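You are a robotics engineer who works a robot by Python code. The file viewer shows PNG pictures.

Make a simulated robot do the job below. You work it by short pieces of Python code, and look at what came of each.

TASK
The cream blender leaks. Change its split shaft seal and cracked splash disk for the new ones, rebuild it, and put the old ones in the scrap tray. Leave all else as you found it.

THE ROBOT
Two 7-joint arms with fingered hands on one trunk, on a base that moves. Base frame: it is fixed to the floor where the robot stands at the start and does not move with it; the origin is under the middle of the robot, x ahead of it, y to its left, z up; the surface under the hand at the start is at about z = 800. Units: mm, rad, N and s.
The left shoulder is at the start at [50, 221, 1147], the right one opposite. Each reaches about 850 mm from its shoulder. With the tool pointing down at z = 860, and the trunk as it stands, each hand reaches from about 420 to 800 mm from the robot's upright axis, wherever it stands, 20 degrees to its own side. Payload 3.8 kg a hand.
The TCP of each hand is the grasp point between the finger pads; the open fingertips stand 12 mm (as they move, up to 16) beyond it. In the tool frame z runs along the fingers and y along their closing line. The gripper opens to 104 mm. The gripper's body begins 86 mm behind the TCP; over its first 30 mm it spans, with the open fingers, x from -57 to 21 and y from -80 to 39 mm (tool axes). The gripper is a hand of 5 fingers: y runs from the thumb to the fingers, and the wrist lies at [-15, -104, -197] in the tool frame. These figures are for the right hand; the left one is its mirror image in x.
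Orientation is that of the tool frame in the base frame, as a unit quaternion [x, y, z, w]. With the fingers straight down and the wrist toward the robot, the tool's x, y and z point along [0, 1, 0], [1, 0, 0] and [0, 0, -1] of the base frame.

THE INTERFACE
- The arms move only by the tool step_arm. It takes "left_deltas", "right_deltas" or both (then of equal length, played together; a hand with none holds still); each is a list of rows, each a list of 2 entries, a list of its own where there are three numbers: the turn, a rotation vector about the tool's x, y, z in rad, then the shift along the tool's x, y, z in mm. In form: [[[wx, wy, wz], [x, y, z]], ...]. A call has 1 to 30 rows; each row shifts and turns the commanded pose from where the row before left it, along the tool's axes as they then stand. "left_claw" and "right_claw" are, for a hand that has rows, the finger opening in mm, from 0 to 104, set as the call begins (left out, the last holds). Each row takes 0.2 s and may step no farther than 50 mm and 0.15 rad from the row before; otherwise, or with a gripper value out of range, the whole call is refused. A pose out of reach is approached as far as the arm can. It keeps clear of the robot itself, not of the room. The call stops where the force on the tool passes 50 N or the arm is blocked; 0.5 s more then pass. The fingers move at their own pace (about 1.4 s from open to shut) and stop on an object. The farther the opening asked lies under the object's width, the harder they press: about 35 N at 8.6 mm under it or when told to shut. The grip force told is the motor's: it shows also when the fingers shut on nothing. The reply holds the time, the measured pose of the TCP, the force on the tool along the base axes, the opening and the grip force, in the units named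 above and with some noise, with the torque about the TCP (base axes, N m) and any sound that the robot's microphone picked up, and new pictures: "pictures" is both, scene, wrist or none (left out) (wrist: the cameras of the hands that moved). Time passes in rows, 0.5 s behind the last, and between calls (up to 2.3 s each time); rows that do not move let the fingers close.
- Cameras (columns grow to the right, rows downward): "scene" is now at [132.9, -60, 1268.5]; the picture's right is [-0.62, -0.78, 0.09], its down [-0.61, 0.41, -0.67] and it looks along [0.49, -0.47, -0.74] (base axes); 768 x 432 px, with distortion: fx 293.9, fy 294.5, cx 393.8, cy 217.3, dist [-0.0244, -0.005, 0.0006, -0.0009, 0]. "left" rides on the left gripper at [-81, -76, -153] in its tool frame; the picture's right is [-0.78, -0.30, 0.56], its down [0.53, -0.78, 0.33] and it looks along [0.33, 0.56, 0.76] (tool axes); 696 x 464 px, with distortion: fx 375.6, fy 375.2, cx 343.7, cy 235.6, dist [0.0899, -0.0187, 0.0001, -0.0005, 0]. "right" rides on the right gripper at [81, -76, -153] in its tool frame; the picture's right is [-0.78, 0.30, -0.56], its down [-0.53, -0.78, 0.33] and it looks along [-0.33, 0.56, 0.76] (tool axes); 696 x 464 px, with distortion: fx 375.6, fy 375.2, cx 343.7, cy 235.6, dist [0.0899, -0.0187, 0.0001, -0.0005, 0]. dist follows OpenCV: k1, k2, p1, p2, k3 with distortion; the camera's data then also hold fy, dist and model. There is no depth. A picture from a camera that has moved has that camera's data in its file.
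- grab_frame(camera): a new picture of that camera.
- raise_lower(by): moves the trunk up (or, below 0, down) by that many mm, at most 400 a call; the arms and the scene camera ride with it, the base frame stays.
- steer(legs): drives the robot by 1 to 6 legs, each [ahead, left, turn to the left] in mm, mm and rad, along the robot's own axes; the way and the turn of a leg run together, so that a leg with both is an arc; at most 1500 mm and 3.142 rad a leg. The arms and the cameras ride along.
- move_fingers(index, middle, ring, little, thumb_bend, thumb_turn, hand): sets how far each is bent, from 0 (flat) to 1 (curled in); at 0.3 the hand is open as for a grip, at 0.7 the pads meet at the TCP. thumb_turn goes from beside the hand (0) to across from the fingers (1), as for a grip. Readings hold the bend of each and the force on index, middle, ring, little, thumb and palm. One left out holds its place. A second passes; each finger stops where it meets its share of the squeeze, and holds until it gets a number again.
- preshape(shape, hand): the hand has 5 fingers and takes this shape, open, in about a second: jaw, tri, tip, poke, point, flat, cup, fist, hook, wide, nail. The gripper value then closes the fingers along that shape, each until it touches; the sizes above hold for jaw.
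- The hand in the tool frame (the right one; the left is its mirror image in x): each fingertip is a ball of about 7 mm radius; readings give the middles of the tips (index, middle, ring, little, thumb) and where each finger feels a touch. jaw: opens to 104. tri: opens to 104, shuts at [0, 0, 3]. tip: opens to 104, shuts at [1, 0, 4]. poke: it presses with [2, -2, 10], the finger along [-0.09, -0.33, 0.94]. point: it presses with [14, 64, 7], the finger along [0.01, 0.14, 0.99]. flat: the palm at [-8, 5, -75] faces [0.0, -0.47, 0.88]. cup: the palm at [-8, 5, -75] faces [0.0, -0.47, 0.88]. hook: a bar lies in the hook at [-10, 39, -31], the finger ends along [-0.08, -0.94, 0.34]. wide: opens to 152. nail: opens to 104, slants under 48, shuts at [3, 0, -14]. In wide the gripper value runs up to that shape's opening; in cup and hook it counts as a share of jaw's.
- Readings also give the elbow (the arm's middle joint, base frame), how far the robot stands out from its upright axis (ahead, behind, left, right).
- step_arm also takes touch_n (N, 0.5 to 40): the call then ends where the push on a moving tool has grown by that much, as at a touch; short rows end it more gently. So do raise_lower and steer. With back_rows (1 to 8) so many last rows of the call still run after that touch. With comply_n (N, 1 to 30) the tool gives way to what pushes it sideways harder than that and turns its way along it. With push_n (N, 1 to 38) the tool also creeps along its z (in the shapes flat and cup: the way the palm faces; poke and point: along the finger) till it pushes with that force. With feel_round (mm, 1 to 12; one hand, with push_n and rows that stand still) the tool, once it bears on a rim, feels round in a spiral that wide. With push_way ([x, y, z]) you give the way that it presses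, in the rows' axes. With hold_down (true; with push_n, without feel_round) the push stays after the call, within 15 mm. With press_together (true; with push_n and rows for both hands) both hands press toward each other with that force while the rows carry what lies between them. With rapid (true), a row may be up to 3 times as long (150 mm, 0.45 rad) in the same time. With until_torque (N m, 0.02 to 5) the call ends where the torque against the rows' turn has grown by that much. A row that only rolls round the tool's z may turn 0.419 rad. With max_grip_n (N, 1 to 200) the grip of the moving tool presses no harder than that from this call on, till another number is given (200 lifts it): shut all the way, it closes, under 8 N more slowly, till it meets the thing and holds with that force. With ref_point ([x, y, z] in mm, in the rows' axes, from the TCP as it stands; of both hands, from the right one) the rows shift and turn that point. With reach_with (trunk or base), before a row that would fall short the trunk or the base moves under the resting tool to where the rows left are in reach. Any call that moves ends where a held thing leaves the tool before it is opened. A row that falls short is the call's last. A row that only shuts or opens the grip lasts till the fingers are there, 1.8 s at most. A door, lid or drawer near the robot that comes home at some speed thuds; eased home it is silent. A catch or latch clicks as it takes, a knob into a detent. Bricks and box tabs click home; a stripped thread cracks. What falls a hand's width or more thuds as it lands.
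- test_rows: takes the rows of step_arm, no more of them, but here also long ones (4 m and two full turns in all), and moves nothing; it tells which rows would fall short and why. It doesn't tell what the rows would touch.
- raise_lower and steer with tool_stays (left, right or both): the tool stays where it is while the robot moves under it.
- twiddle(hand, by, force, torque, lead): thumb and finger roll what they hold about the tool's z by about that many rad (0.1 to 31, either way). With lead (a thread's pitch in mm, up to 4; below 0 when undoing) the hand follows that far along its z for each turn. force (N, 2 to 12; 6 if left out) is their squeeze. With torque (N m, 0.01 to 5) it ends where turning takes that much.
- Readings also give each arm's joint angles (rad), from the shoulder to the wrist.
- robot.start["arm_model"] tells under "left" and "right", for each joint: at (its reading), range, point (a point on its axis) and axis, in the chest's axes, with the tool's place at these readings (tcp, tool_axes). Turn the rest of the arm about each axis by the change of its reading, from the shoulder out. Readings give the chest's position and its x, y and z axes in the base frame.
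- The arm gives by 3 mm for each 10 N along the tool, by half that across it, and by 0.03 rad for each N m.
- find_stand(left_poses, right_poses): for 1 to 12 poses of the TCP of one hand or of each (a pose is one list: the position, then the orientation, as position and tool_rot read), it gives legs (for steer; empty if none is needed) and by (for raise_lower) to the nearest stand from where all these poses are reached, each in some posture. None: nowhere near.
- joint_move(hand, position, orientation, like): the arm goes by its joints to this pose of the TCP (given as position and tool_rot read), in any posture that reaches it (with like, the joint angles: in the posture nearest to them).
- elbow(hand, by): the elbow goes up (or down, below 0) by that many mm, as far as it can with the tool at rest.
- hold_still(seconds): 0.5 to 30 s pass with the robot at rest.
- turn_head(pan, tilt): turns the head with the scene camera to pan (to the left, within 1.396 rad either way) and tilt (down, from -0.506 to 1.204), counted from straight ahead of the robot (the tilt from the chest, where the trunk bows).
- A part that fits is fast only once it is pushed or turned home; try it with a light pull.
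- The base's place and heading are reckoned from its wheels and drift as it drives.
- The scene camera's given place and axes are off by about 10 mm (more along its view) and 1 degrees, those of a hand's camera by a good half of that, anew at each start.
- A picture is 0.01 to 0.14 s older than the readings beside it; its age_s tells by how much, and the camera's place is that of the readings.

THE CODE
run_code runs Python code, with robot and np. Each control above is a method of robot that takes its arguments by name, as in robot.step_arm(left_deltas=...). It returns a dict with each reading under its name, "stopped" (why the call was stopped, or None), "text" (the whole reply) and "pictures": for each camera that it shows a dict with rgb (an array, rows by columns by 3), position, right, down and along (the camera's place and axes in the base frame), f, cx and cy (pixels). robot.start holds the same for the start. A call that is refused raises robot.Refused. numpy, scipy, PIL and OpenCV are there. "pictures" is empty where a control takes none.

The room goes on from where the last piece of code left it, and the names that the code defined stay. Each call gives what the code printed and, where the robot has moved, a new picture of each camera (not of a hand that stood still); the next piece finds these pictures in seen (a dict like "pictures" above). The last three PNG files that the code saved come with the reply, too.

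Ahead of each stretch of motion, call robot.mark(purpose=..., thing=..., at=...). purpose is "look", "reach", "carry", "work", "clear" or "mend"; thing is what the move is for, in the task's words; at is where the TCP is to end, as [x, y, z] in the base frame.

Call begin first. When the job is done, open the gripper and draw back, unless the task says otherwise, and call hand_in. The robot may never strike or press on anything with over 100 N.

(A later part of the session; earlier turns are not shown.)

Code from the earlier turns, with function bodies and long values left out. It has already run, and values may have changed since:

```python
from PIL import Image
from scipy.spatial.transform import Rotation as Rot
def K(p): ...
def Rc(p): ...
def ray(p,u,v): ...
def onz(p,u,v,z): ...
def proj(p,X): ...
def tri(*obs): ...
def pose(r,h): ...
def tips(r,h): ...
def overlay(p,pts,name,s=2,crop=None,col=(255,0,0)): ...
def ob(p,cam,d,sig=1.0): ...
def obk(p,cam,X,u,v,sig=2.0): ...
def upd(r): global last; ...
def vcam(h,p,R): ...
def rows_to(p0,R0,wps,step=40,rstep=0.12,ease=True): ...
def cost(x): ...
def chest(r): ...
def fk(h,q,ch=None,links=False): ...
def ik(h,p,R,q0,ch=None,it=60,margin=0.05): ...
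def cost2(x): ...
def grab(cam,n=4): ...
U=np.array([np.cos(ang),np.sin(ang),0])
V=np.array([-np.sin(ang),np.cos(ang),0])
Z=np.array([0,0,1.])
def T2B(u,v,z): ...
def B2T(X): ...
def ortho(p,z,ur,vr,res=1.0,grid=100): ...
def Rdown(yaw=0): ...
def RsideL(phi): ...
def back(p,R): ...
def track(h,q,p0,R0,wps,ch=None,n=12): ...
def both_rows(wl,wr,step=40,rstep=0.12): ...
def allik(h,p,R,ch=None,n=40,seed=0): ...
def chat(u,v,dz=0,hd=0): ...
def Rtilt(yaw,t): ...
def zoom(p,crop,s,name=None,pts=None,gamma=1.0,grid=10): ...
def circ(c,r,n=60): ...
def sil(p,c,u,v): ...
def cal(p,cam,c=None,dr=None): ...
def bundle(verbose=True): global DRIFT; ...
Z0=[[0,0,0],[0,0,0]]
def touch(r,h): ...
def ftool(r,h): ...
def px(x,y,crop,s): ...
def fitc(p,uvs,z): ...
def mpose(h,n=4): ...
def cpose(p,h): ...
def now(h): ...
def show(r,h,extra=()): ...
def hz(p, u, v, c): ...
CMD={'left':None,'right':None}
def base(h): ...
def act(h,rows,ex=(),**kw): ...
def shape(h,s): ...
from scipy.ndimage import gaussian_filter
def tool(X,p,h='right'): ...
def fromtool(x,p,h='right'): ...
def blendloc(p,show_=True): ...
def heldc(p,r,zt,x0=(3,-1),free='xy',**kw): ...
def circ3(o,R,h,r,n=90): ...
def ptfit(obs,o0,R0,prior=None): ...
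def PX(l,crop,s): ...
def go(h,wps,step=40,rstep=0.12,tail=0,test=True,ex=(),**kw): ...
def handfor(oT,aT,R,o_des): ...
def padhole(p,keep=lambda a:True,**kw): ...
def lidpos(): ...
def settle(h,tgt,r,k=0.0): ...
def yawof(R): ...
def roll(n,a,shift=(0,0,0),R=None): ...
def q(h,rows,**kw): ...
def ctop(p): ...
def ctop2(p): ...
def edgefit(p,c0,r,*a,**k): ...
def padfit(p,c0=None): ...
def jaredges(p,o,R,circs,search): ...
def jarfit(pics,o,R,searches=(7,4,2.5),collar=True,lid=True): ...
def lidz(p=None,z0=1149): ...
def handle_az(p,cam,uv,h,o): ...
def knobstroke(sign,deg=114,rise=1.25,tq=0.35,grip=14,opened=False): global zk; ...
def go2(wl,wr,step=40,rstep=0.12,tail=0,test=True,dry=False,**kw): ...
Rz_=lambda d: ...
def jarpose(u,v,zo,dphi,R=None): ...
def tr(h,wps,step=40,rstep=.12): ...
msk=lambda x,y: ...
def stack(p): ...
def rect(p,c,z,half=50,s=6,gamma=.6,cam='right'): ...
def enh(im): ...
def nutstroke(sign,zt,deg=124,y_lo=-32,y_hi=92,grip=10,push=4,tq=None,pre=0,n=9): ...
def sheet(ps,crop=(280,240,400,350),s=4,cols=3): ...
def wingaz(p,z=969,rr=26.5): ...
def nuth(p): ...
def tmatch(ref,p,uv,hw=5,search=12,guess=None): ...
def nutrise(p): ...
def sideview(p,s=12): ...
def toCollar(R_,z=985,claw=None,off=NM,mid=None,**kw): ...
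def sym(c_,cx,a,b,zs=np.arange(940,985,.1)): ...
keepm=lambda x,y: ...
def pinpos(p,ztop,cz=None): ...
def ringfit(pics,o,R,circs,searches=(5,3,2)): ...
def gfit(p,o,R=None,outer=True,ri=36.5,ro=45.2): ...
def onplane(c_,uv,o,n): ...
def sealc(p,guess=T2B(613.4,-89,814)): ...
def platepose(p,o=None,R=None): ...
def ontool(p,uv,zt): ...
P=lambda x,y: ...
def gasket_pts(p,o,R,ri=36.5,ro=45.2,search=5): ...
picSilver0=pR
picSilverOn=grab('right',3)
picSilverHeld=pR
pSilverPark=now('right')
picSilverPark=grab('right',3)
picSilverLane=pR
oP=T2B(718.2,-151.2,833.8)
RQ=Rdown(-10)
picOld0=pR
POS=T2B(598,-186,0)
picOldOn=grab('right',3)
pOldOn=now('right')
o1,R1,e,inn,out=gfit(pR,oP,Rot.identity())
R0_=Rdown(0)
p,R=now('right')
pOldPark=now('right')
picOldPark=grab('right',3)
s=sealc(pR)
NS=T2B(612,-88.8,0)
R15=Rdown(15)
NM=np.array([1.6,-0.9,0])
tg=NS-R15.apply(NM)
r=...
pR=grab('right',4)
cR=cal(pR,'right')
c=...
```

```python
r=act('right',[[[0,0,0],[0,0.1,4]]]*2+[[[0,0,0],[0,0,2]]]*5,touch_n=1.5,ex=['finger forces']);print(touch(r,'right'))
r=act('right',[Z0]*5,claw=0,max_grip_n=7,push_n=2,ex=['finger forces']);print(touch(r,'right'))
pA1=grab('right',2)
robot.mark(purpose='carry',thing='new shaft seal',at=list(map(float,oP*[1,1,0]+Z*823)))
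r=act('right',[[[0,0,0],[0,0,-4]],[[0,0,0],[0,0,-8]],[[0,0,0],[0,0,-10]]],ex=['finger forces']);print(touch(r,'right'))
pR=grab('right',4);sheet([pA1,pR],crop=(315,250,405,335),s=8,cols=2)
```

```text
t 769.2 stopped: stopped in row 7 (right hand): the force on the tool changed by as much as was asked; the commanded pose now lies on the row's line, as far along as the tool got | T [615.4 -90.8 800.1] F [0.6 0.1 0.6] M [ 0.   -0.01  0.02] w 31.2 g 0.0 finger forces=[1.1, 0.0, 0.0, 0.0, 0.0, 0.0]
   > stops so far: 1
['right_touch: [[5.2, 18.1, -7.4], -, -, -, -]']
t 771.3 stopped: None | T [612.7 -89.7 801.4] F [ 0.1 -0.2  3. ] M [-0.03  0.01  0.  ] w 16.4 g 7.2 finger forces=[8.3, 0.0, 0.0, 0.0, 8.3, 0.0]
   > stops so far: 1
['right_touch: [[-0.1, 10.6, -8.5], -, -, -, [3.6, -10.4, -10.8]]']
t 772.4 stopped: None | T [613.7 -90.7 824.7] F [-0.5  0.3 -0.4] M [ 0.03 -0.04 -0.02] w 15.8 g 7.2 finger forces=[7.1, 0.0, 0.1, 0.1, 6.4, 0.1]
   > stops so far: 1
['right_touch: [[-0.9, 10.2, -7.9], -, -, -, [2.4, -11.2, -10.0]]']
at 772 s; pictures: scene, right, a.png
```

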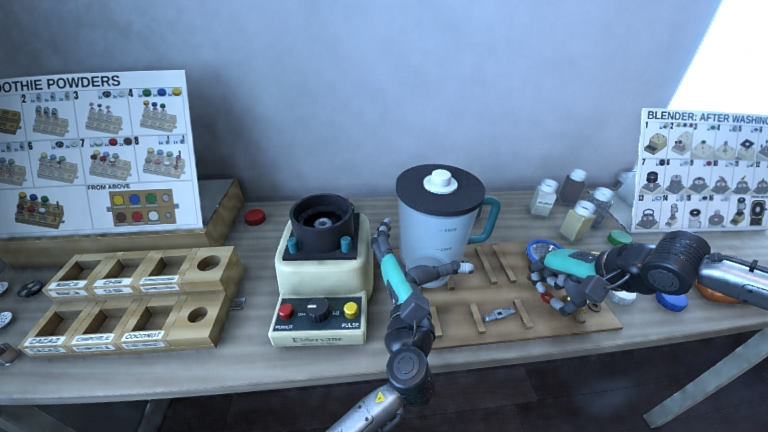

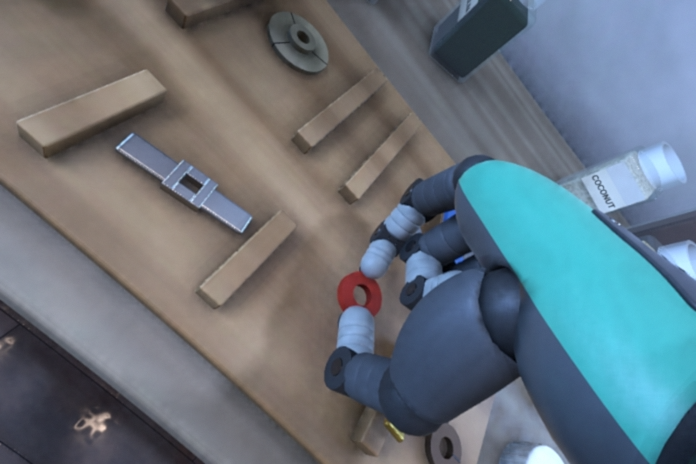

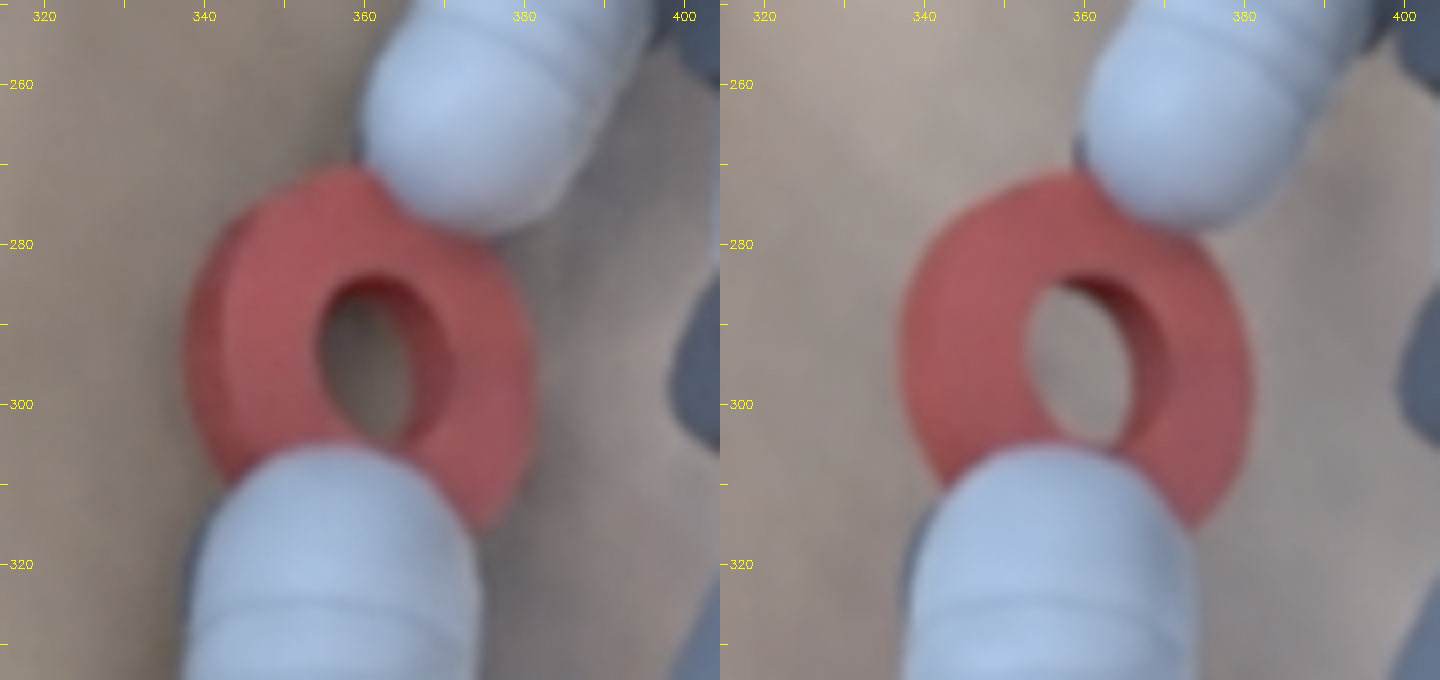

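```python
def heldseal(p,zt=-11.3):
    c_=cal(p,'right');c0=fromtool([0.8,-0.5,zt],p)
    m=lambda x,y:(y>301 and 340<x<376) or (y<281 and x>360)
    c,rr,e,n=edgefit(c_,c0,5.1,'xy',search=3,n=60,mask=m);c,rr,e,n=edgefit(c_,c,5.1,'xy',search=1.5,n=60,mask=m)
    c2=edgefit(c_,c,11.35,'xy',search=1.5,n=90,mask=lambda x,y:m(x,y) or x<352)
    return tool(c,p).round(2),round(e,2),n,tool(c2[0],p).round(2)
print(heldseal(pR),heldseal(picOldOn),heldseal(picOldPark))
oS=heldseal(pR)[0]*[1,1,0]
AXP=pOldOn[0]+pOldOn[1].apply(heldseal(picOldOn)[0]);print(B2T(AXP));AXP=AXP*[1,1,0]
tg=AXP-RQ.apply(oS);CMD['right']=None
r=go('right',[(T2B(630,-98,852),Rdown(10)),(T2B(700,-140,868),Rdown(-6)),(tg+Z*864,RQ),(tg+Z*853,RQ)],step=18,tail=2,ex=['finger forces'])
pR=grab('right',5);cR=cal(pR,'right');print(heldseal(pR))
o1,R1,e,inn,out=gfit(pR,oP,Rot.identity());print(B2T(o1).round(1),B2T(R1.apply(Z)).round(3),round(e,2),len(inn),len(out),tool(o1,pR).round(1))
zoom(cR,(300,255,400,345),10,'a.png',gamma=.55,pts=np.r_[circ(o1+Z*21,2.5,12),circ(o1-Z*2,4.8,12)])
```

```text
(array([  1.75,  -1.18, -11.31]), 0.18, 36, array([  1.45,  -1.08, -11.3 ])) (array([  0.68,  -1.51, -11.3 ]), 0.17, 22, array([  0.53,  -1.34, -11.3 ])) (array([  0.23,  -1.5 , -11.3 ]), 0.12, 38, array([  0.13,  -1.22, -11.3 ]))
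[ 716.21 -151.29  835.05]
t 774.9 stopped: None | T [ 718.9 -153.9  851.6] F [ 0.9 -0.3  0.4] M [0.   0.   0.03] w 15.5 g 6.6 finger forces=[7.4, 0.1, 0.0, 0.0, 6.6, 0.0]
   > stops so far: 1
(array([  1.39,  -1.33, -11.3 ]), 0.21, 25, array([  1.05,  -1.23, -11.3 ]))
[ 717.3 -151.7  833.7] [-0.01 -0.    1.  ] 0.6 70 70 [ 1.9 -2.  17.9]
at 775 s; pictures: scene, right, a.png
```

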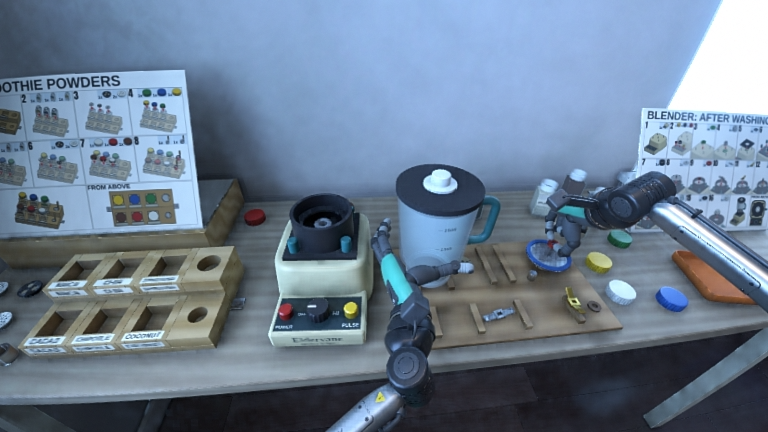

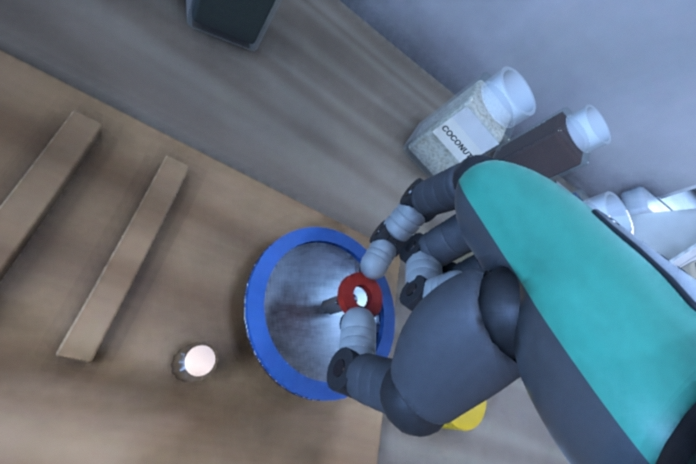

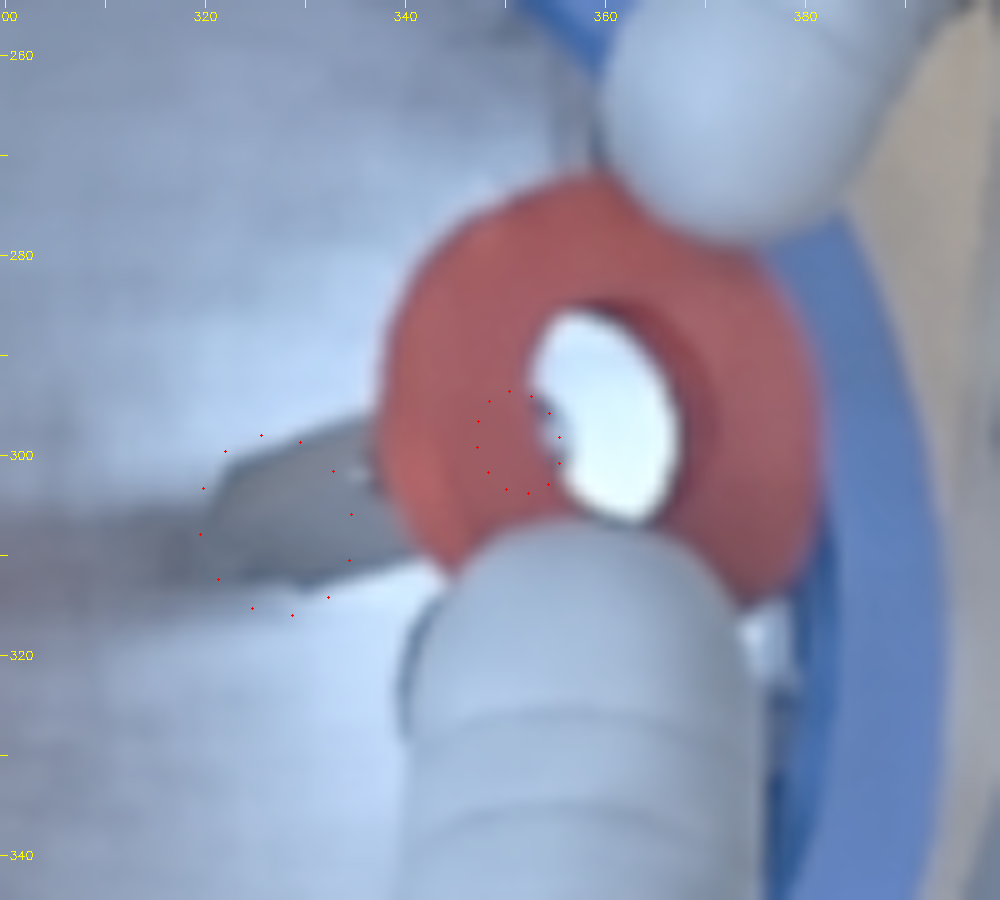

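```python
robot.mark(purpose='work',thing='new shaft seal',at=list(map(float,tg+Z*823)))
r=act('right',[[[0,0,0],[0,-0.04,2.7]]]*12,touch_n=1.5,ex=['finger forces']);print(touch(r,'right'))
pR=grab('right',4);cR=cal(pR,'right');print(heldseal(pR))
zoom(cR,(300,255,410,345),9,'a.png',gamma=.55)
```

```text
t 777.8 stopped: stopped in row 12 (right hand): the force on the tool changed by as much as was asked; the commanded pose now lies on the row's line, as far along as the tool got | T [ 717.9 -153.1  825.4] F [ 0.5 -1.   2. ] M [-0.01  0.06  0.01] w 15.0 g 6.6 finger forces=[7.1, 0.0, 0.1, 0.0, 7.4, 0.0]
   > stops so far: 1
['right_touch: [[0.5, 9.7, -9.0], -, -, -, [2.5, -11.2, -8.7]]']
(array([  1.24,  -1.31, -11.3 ]), 0.27, 12, array([  1.88,  -1.61, -11.3 ]))
at 778 s; pictures: scene, right, a.png
```

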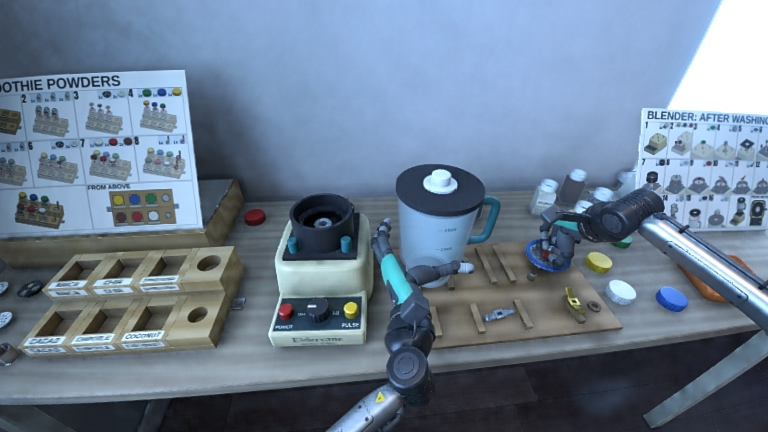

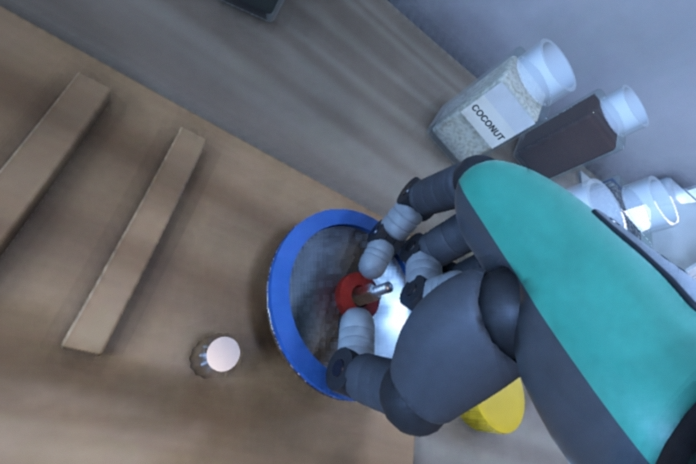

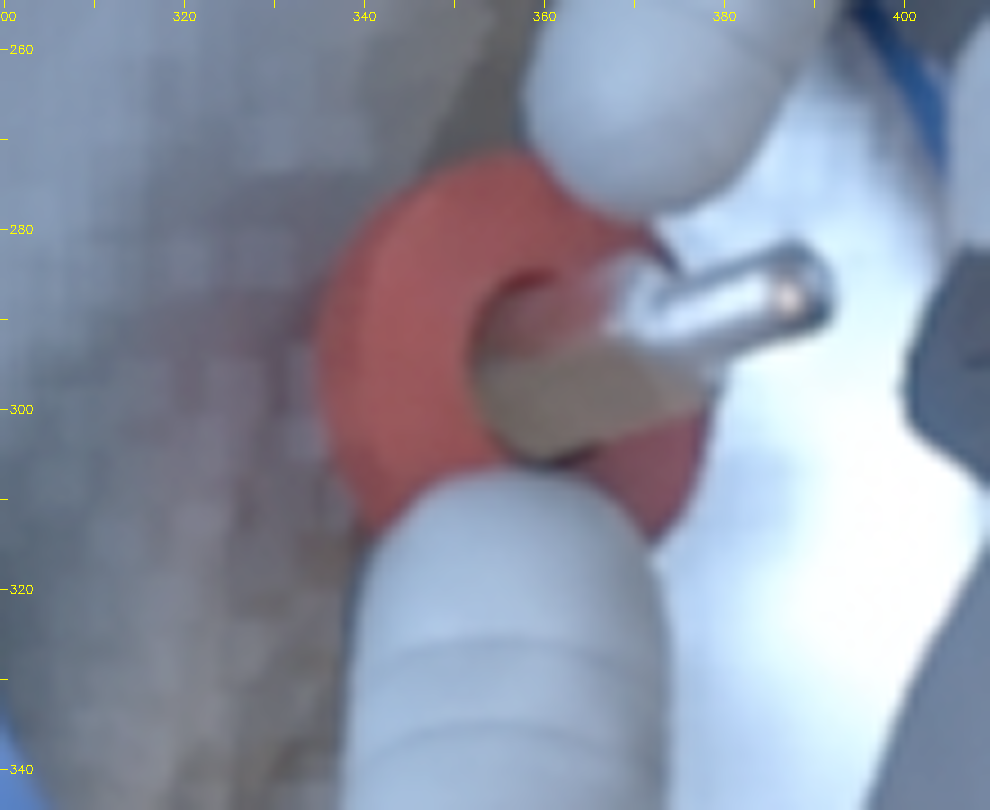

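```python
r=act('right',[Z0]*4,push_n=4,ex=['finger forces']);print(touch(r,'right'))
pA1=grab('right',3)
robot.mark(purpose='clear',thing='new shaft seal',at=list(map(float,tg+Z*858)))
r=act('right',[[[0,0,0],[0,0,-1.5]],Z0,Z0,Z0,[[0,0,0],[0,0,-4]],[[0,0,0],[0,0,-12]],[[0,0,0],[0,0,-16]]],claw=27)
pR=grab('right',6);cR=cal(pR,'right');picSealIn=pR
o1,R1,e,inn,out=gfit(pR,oP,Rot.identity());print(B2T(o1).round(1),B2T(R1.apply(Z)).round(3),round(e,2),len(inn),len(out),tool(o1,pR).round(1))
Image.fromarray(np.hstack([zoom(picOldOn,(325,260,405,330),9,gamma=.55),zoom(pA1,(325,260,405,330),9,gamma=.55)])).save('b.png')
zoom(cR,(290,275,360,335),15,'a.png',gamma=.55)
```

```text
t 778.7 stopped: None | T [ 718.5 -151.5  824.2] F [ 0.7 -0.7  5. ] M [0.05 0.04 0.01] w 15.1 g 7.1 finger forces=[8.0, 0.0, 0.1, 0.0, 8.7, 0.0]
   > stops so far: 1
['right_touch: [[-0.2, 9.7, -8.4], -, -, -, [2.5, -11.8, -7.2]]']
t 780.6 stopped: None | T [ 717.3 -150.9  856.2] F [-0.2  0.   1.2] M [-0.02 -0.03  0.01] w 27.7 g 0.1 
   > stops so far: 1
[ 715.9 -148.9  834.2] [-0.01 -0.    1.  ] 0.53 74 74 [ 1.8 -1.7 22.1]
at 781 s; pictures: scene, right, b.png, a.png
```

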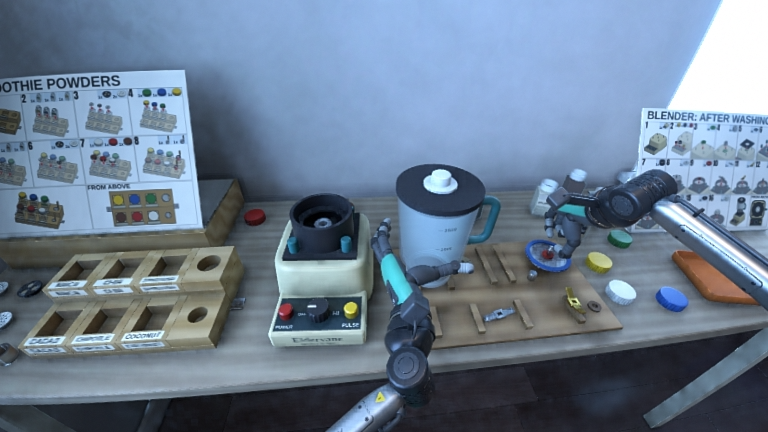

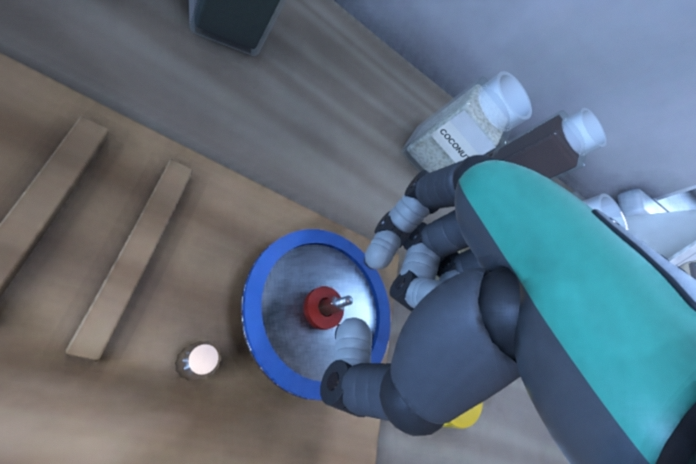

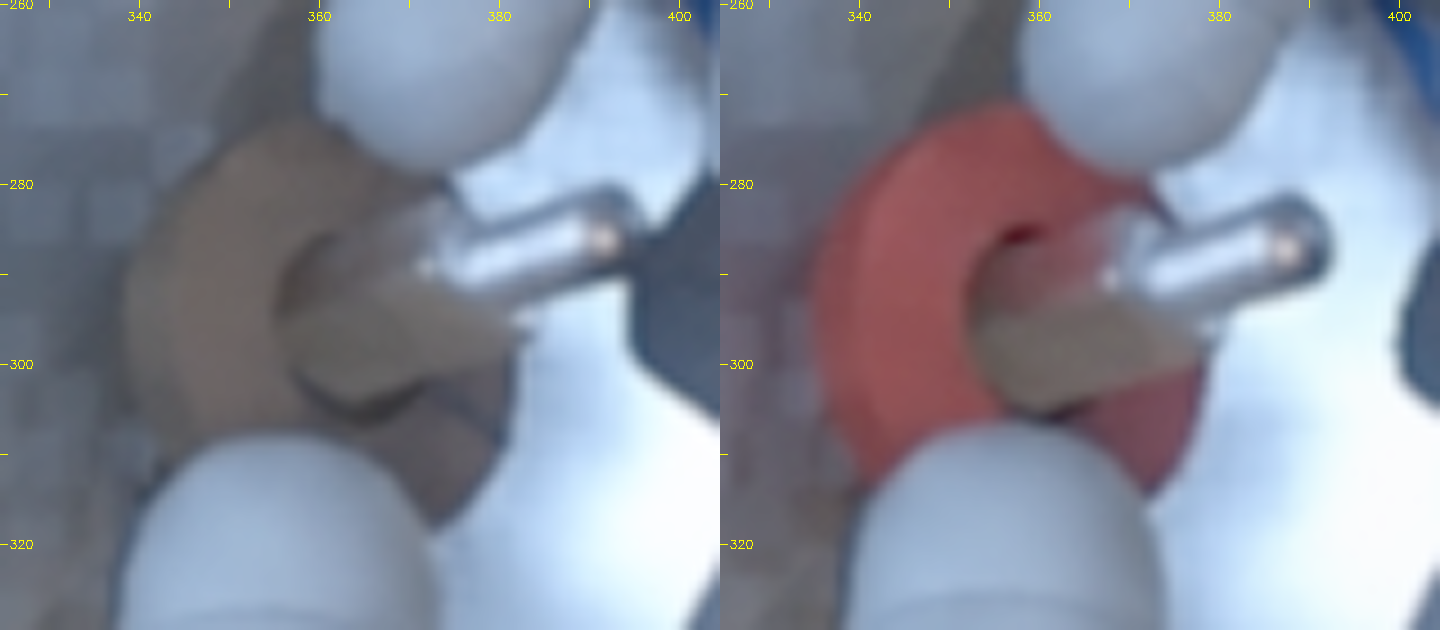

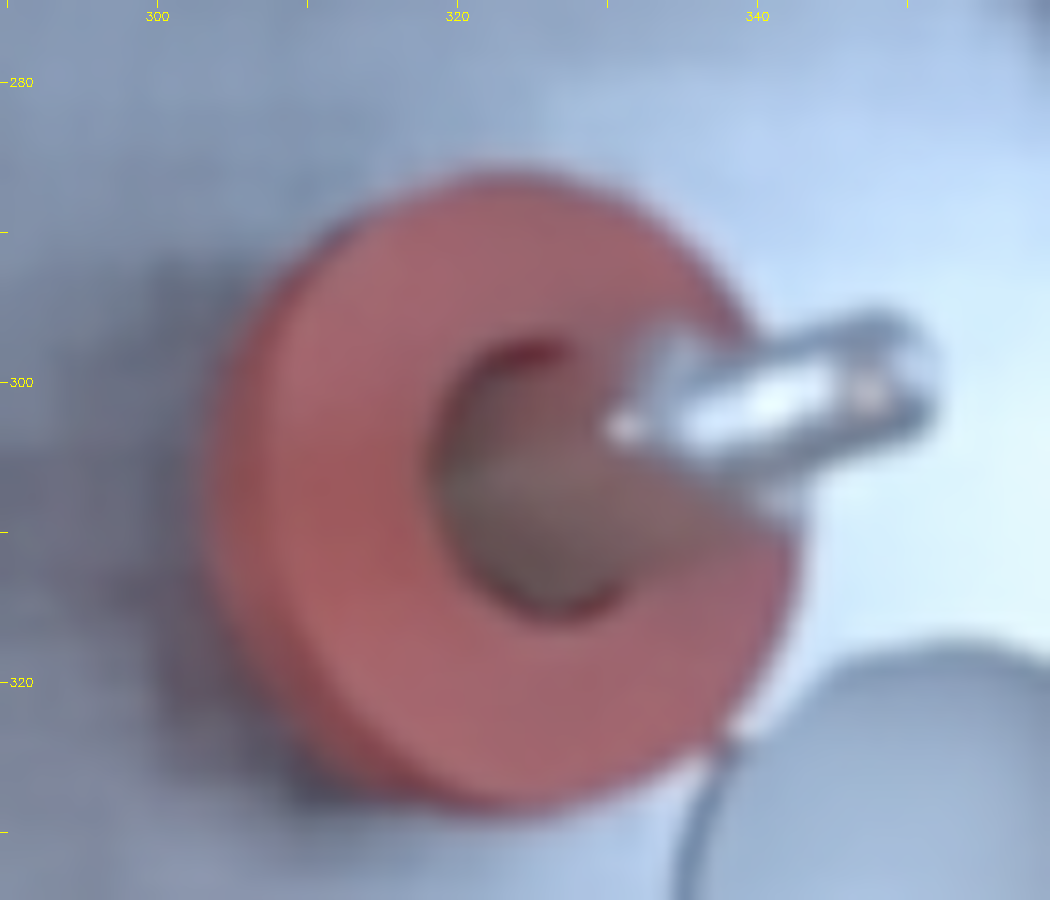

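```python
def az(a,b): d=np.array(b)-np.array(a);return round(float(np.degrees(np.arctan2(d@V,d@U))),1),round(float(np.linalg.norm(d)),1)
P=lambda x,y:px(x,y,(290,275),15)
A_,B_,C_=[onz(cR,*P(*a),o1[2]+11.5) for a in [(618,428),(785,515),(672,325)]];print(az(B_,A_),az(A_,C_))
c2=cal(pA1,'right');P=lambda x,y:px(x,y,(325,260),9)
A_,B_,C_=[onz(c2,*P(*a),844.5) for a in [(1106-720,279),(1213-720,335),(1145-720,203)]];print(az(B_,A_),az(A_,C_))
c2=cal(picOldOn,'right')
A_,B_,C_=[onz(c2,*P(*a),844.5) for a in [(421,268),(527,325),(455,195)]];print('old',az(B_,A_),az(A_,C_))
def grain(p,ret=False):
    o_,R_,e,inn,out=gfit(p,oP,Rot.identity());im=rect(p,o_,o_[2]-2,40,4,1).astype(float).mean(2)
    hp=gaussian_filter(im,1.5)-gaussian_filter(im,6);gy,gx=np.gradient(hp);g=np.arange(320)/4-40;rr=np.hypot(g[:,None],g[None])
    m=(rr>15)&(rr<32)&(gaussian_filter(np.hypot(gx,gy),4)<0.22)
    th=0.5*np.degrees(np.arctan2((2*gx*gy)[m].sum(),(gx*gx-gy*gy)[m].sum()))
    return (np.clip(128+hp*40,0,255)*(0.5+0.5*m)).astype(np.uint8),round(th,1),m.sum()
G=[grain(p_) for p_ in (picSilver0,picSilverHeld,picOld0,picSealIn)];print([g[1:] for g in G])
Image.fromarray(np.hstack([g[0] for g in G])).save('a.png')
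```

```text
(83.9, 7.2) (-17.2, 4.4)
(85.4, 7.0) (-19.5, 5.0)
old (84.7, 7.0) (-17.9, 4.7)
[(np.float64(82.6), np.int64(337)), (np.float64(-89.1), np.int64(34)), (np.float64(77.2), np.int64(1217)), (np.float64(65.9), np.int64(1160))]
at 781 s; pictures: a.png
```

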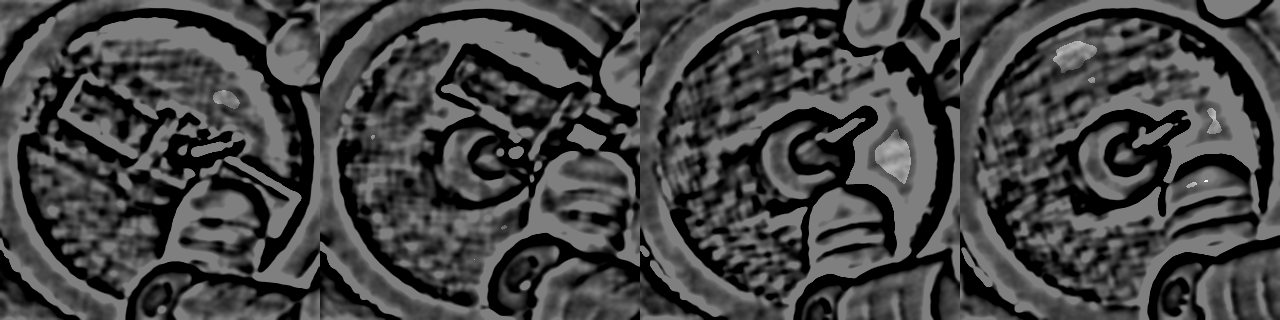

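```python
c0_=cal(picOld0,'right');c1_=cal(picOldOn,'right')
cA=edgefit(c0_,T2B(717.9,-151.3,834.7),11.35,'xy',search=2,n=72,mask=lambda x,y:(x>336 and y>310) or x<332)[0]
a0=az(cA,onz(c0_,*px(668,612,(290,255),10),834.7));print(a0,az(onz(c0_,*px(598,530,(290,255),10),834.7),onz(c0_,*px(668,612,(290,255),10),834.7)))
cB_=onz(c1_,*px(500,455,(300,240),8),834.7)
print(az(cB_,onz(c1_,*px(634,551,(300,240),8),834.7)),az(onz(c1_,*px(572,500,(300,240),8),834.7),onz(c1_,*px(634,551,(300,240),8),834.7)))
# silver blade in its lane
cl=cal(picSilverLane,'right');P=lambda x,y:px(x-720,y,(260,220),4.5)
for z in (814,815,816):
    k=[onz(cl,*P(*a),z) for a in [(969,322),(1088,372),(1058,487),(934,428)]];print(z,B2T(np.mean(k,0)).round(1),az(k[1],k[0]),az(k[2],k[3]),az(k[3],k[0]))
print(B2T(pSilverPark[0]),yawof(pSilverPark[1]))
```

```text
(-120.3, 11.0) (-119.2, 5.7)
(-103.4, 10.8) (-107.4, 5.2)
814 [601.   2. 814.] (105.9, 17.3) (101.8, 17.5) (11.4, 13.5)
815 [600.5   2.4 815. ] (105.9, 17.2) (101.8, 17.4) (11.4, 13.5)
816 [600.    2.8 816. ] (105.9, 17.1) (101.8, 17.3) (11.4, 13.4)
[602.62   0.14 804.91] 7.786954030150776
at 781 s; pictures: none, as the robot has not moved
```

```python
SB=T2B(600.6,2.3,0);R10_=Rdown(10.5);NM=np.array([1.8,-0.9,0]);tg=SB-R10_.apply(NM)
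robot.mark(purpose='reach',thing='lower silver blade',at=list(map(float,tg+Z*804)))
CMD['right']=None
r=go('right',[(T2B(690,-120,864),Rdown(-5)),(T2B(620,-28,858),Rdown(6)),(tg+Z*840,R10_),(tg+Z*818,R10_)],step=22,tail=1,claw=24)
pR=grab('right',4);cR=cal(pR,'right');p,R=now('right')
SILV=lambda c,R_:[c+R_.apply([a,b,0]) for a in (-8.6,8.6) for b in (-7,7)]
zoom(cR,(270,240,410,360),8,'a.png',gamma=.6,pts=SILV(SB+Z*814.5,R10_)+[SB+Z*811+R10_.apply([a,b,0]) for a in (-30.3,30.3) for b in (-5.3,5.3)])
```

```text
t 783.4 stopped: None | T [603.3   1.8 817.4] F [-0.3  0.1 -0.1] M [-0.03 -0.    0.03] w 23.8 g 0.1 
   > stops so far: 1
at 783 s; pictures: scene, right, a.png
```

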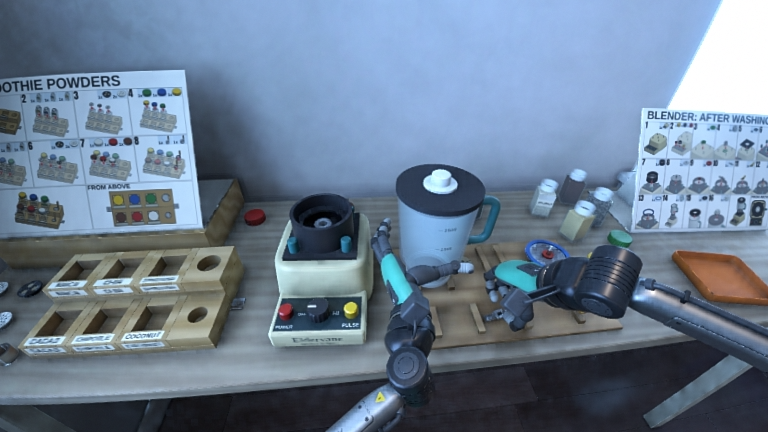

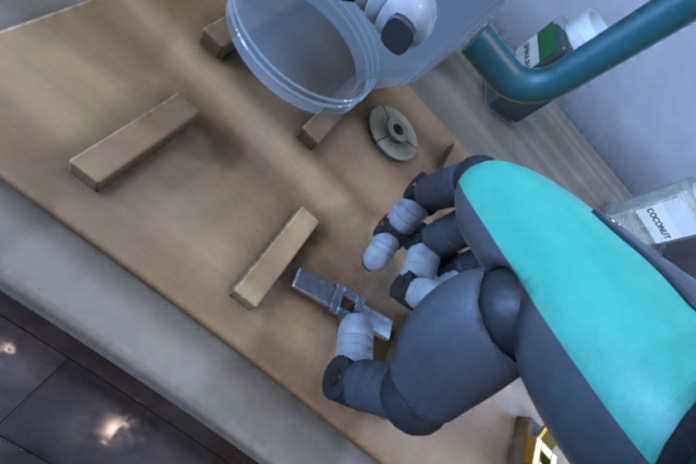

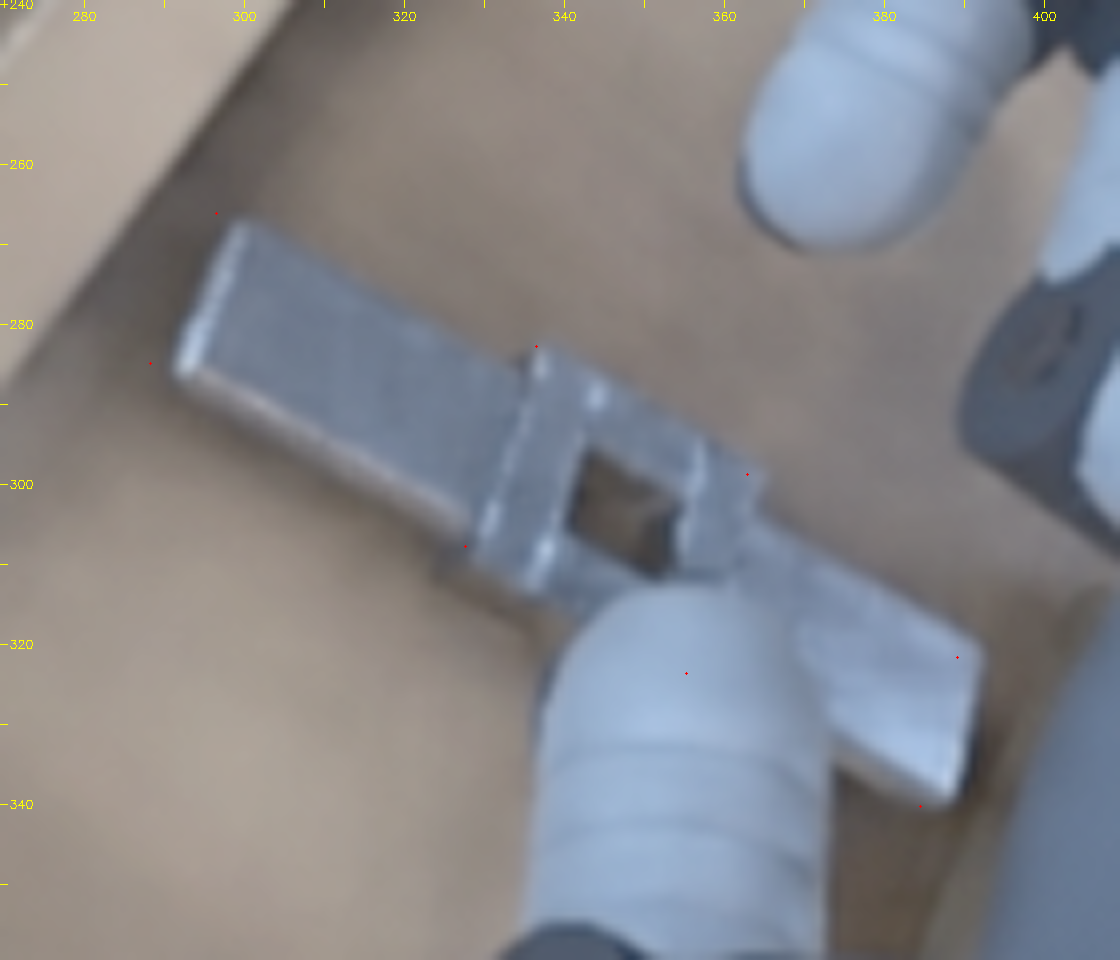

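```python
r=act('right',[[[0,0,0],[0,-0.1,4]]]*2+[[[0,0,0],[0,0,2.2]]]*3+[Z0],touch_n=1.5,ex=['finger forces']);print(touch(r,'right'))
pA1=grab('right',2)
sheet([picSilverPark,pA1],crop=(290,240,420,350),s=5.5,cols=2)
```

```text
t 785.0 stopped: None | T [602.8   2.9 803.6] F [-0.3 -0.5  0.4] M [ 0.   -0.01 -0.03] w 23.8 g 0.1 finger forces=[0.0, 0.1, 0.0, 0.0, 0.0, 0.0]
   > stops so far: 1
[]
at 785 s; pictures: scene, right, a.png
```

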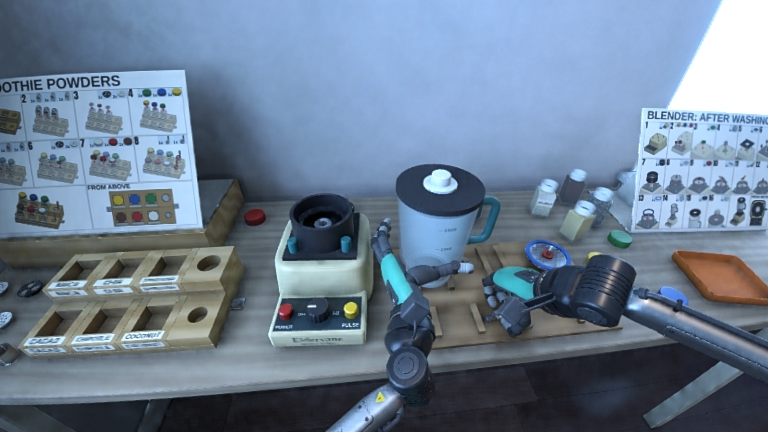

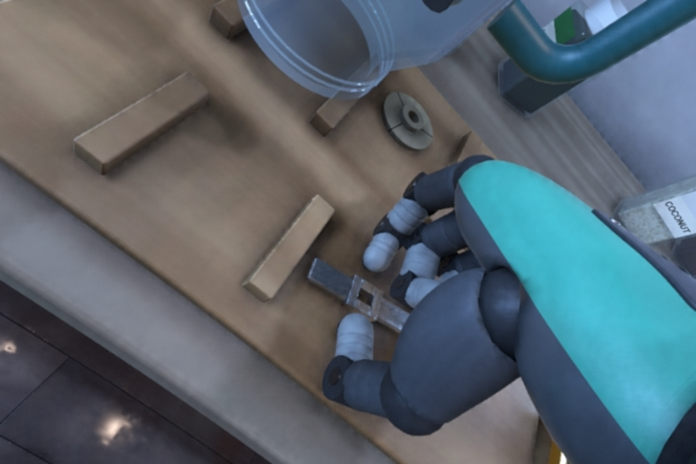

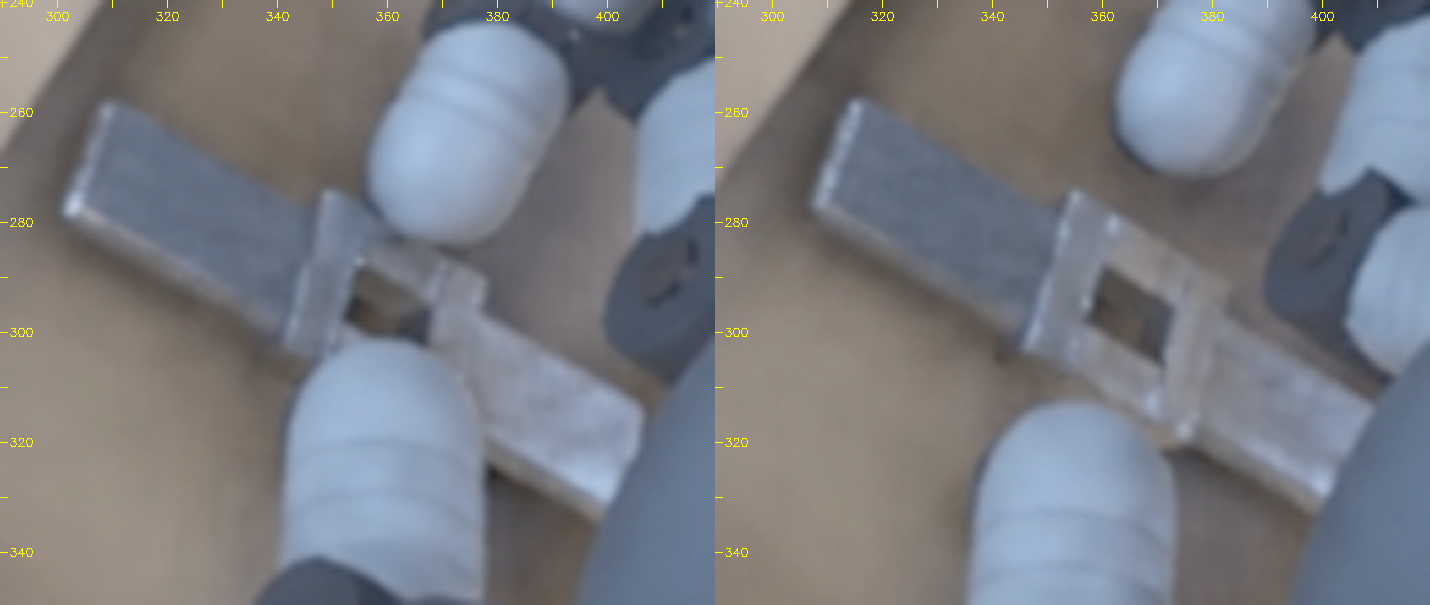

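```python
r=act('right',[Z0]*4,claw=0,max_grip_n=7,ex=['finger forces']);print(touch(r,'right'))
pA2=grab('right',3)
robot.mark(purpose='carry',thing='lower silver blade',at=list(map(float,oP*[1,1,0]+Z*828)))
r=act('right',[[[0,0,0],[0,0,-4]],[[0,0,0],[0,0,-8]],[[0,0,0],[0,0,-12]]],ex=['finger forces']);print(touch(r,'right'))
pR=grab('right',5);picSH=pR
sheet([pA2,pR],crop=(295,245,415,345),s=6,cols=2)
```

```text
t 786.7 stopped: None | T [602.2   1.6 804.2] F [-0.  -1.3  2. ] M [-0.03  0.03 -0.03] w 9.8 g 6.8 finger forces=[7.4, 0.0, 0.1, 0.0, 7.8, 0.0]
   > stops so far: 1
['right_touch: [[0.4, 6.3, -8.2], -, -, -, [-0.6, -10.5, -7.2]]']
t 787.7 stopped: None | T [603.5   0.4 828.9] F [ 0.   0.  -0.2] M [-0.03  0.01  0.02] w 9.8 g 7.0 finger forces=[7.0, 0.0, 0.0, 0.1, 7.1, 0.0]
   > stops so far: 1
['right_touch: [[-0.4, 5.9, -7.0], -, -, -, [-1.0, -9.8, -7.2]]']
at 788 s; pictures: scene, right, a.png
```

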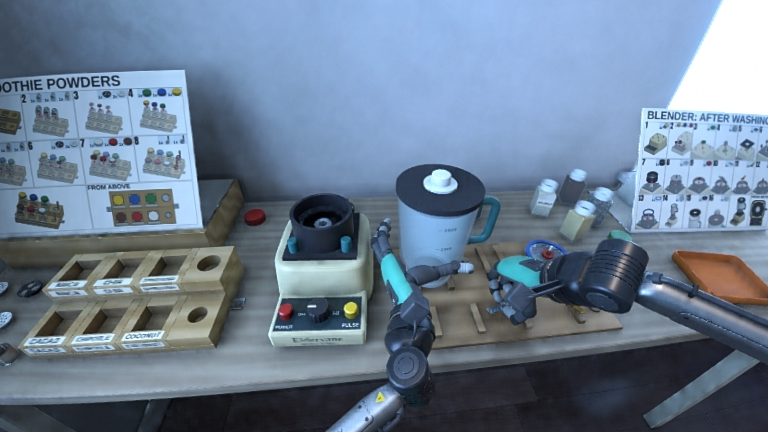

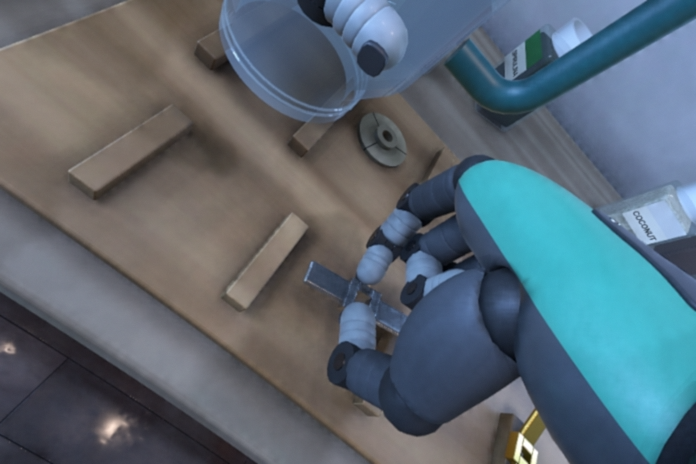

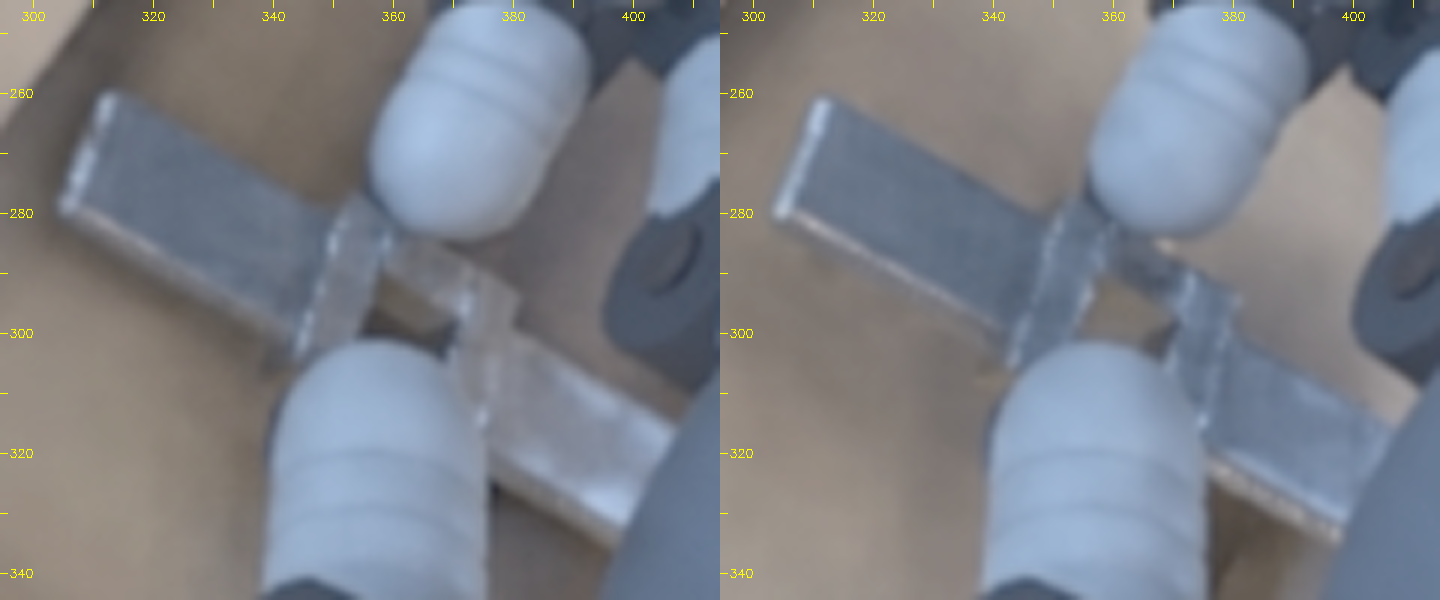

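```python
P=lambda x,y:px(x-720,y,(295,245),6)
for zt in (-9,-10,-11):
    a,b=ontool(pR,P(1009,363),zt),ontool(pR,P(1243,297),zt);e1,e2=ontool(pR,P(781,212),zt+1.5),ontool(pR,P(1340,536),zt+1.5);d=e1-e2
    print(zt,((a+b)/2).round(2),(a-b).round(1),'ang',np.degrees(np.arctan2(d[1],d[0])).round(1),'wing tip',((ontool(pR,P(781,212),zt+1.5)+ontool(pR,P(822,98),zt+1.5))/2).round(1))
# the same for the picture in which it sat on the shaft
P=lambda x,y:px(x,y,(260,220),4.5)
for zt in (-9,-10):
    print(zt,((ontool(picSilverOn,P(192,252),zt+1.5)+ontool(picSilverOn,P(232,157),zt+1.5))/2).round(1))
```

```text
-9 [-0.92 -1.95 -9.  ] [ 18.6 -16.1   0. ] ang -1.3 wing tip [30.  -3.4 -7.5]
-10 [ -0.34  -2.47 -10.  ] [ 18.5 -16.    0. ] ang -1.3 wing tip [30.4 -3.9 -8.5]
-11 [  0.24  -3.   -11.  ] [ 18.4 -15.9   0. ] ang -1.3 wing tip [30.7 -4.4 -9.5]
-9 [31.7 -1.4 -7.5]
-10 [32.  -2.  -8.5]
at 788 s; pictures: none, as the robot has not moved
```

```python
oB=np.array([-0.7,-2.1,0]);RB=Rdown(-12.8);AXP=T2B(716.6,-150.0,0);tg=AXP-RB.apply(oB);CMD['right']=None
r=go('right',[(T2B(620,-25,856),Rdown(5)),(T2B(698,-125,870),Rdown(-9)),(tg+Z*866,RB),(tg+Z*855,RB)],step=20,tail=2,ex=['finger forces'])
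def axis_in_tool(p,zg=None):
    o1,R1,e,inn,out=gfit(p,oP,Rot.identity());return o1,R1,tool(o1,p).round(2),len(inn)
pR=grab('right',6);cR=cal(pR,'right');o1,R1,at,n=axis_in_tool(pR);print(B2T(o1).round(1),B2T(R1.apply(Z)).round(3),at,n)
t_,R_=cpose(pR,'right')
zoom(cR,(300,255,400,345),10,'a.png',gamma=.55,pts=np.r_[circ(o1+Z*21,2.5,12),circ(o1+Z*2,11.35,30),[t_+R_.apply(oB+[a,b,-9.3]) for a in (-4.4,4.4) for b in (-3.1,3.1)]])
```

```text
t 790.8 stopped: None | T [ 718.1 -150.   855.3] F [ 0.1  0.8 -0.8] M [0.01 0.   0.02] w 9.8 g 6.6 finger forces=[7.0, 0.1, 0.0, 0.0, 6.8, 0.0]
   > stops so far: 1
[ 716.4 -149.5  832.4] [-0.01  0.    1.  ] [ 0.16 -1.71 22.97] 65
at 791 s; pictures: scene, right, a.png
```

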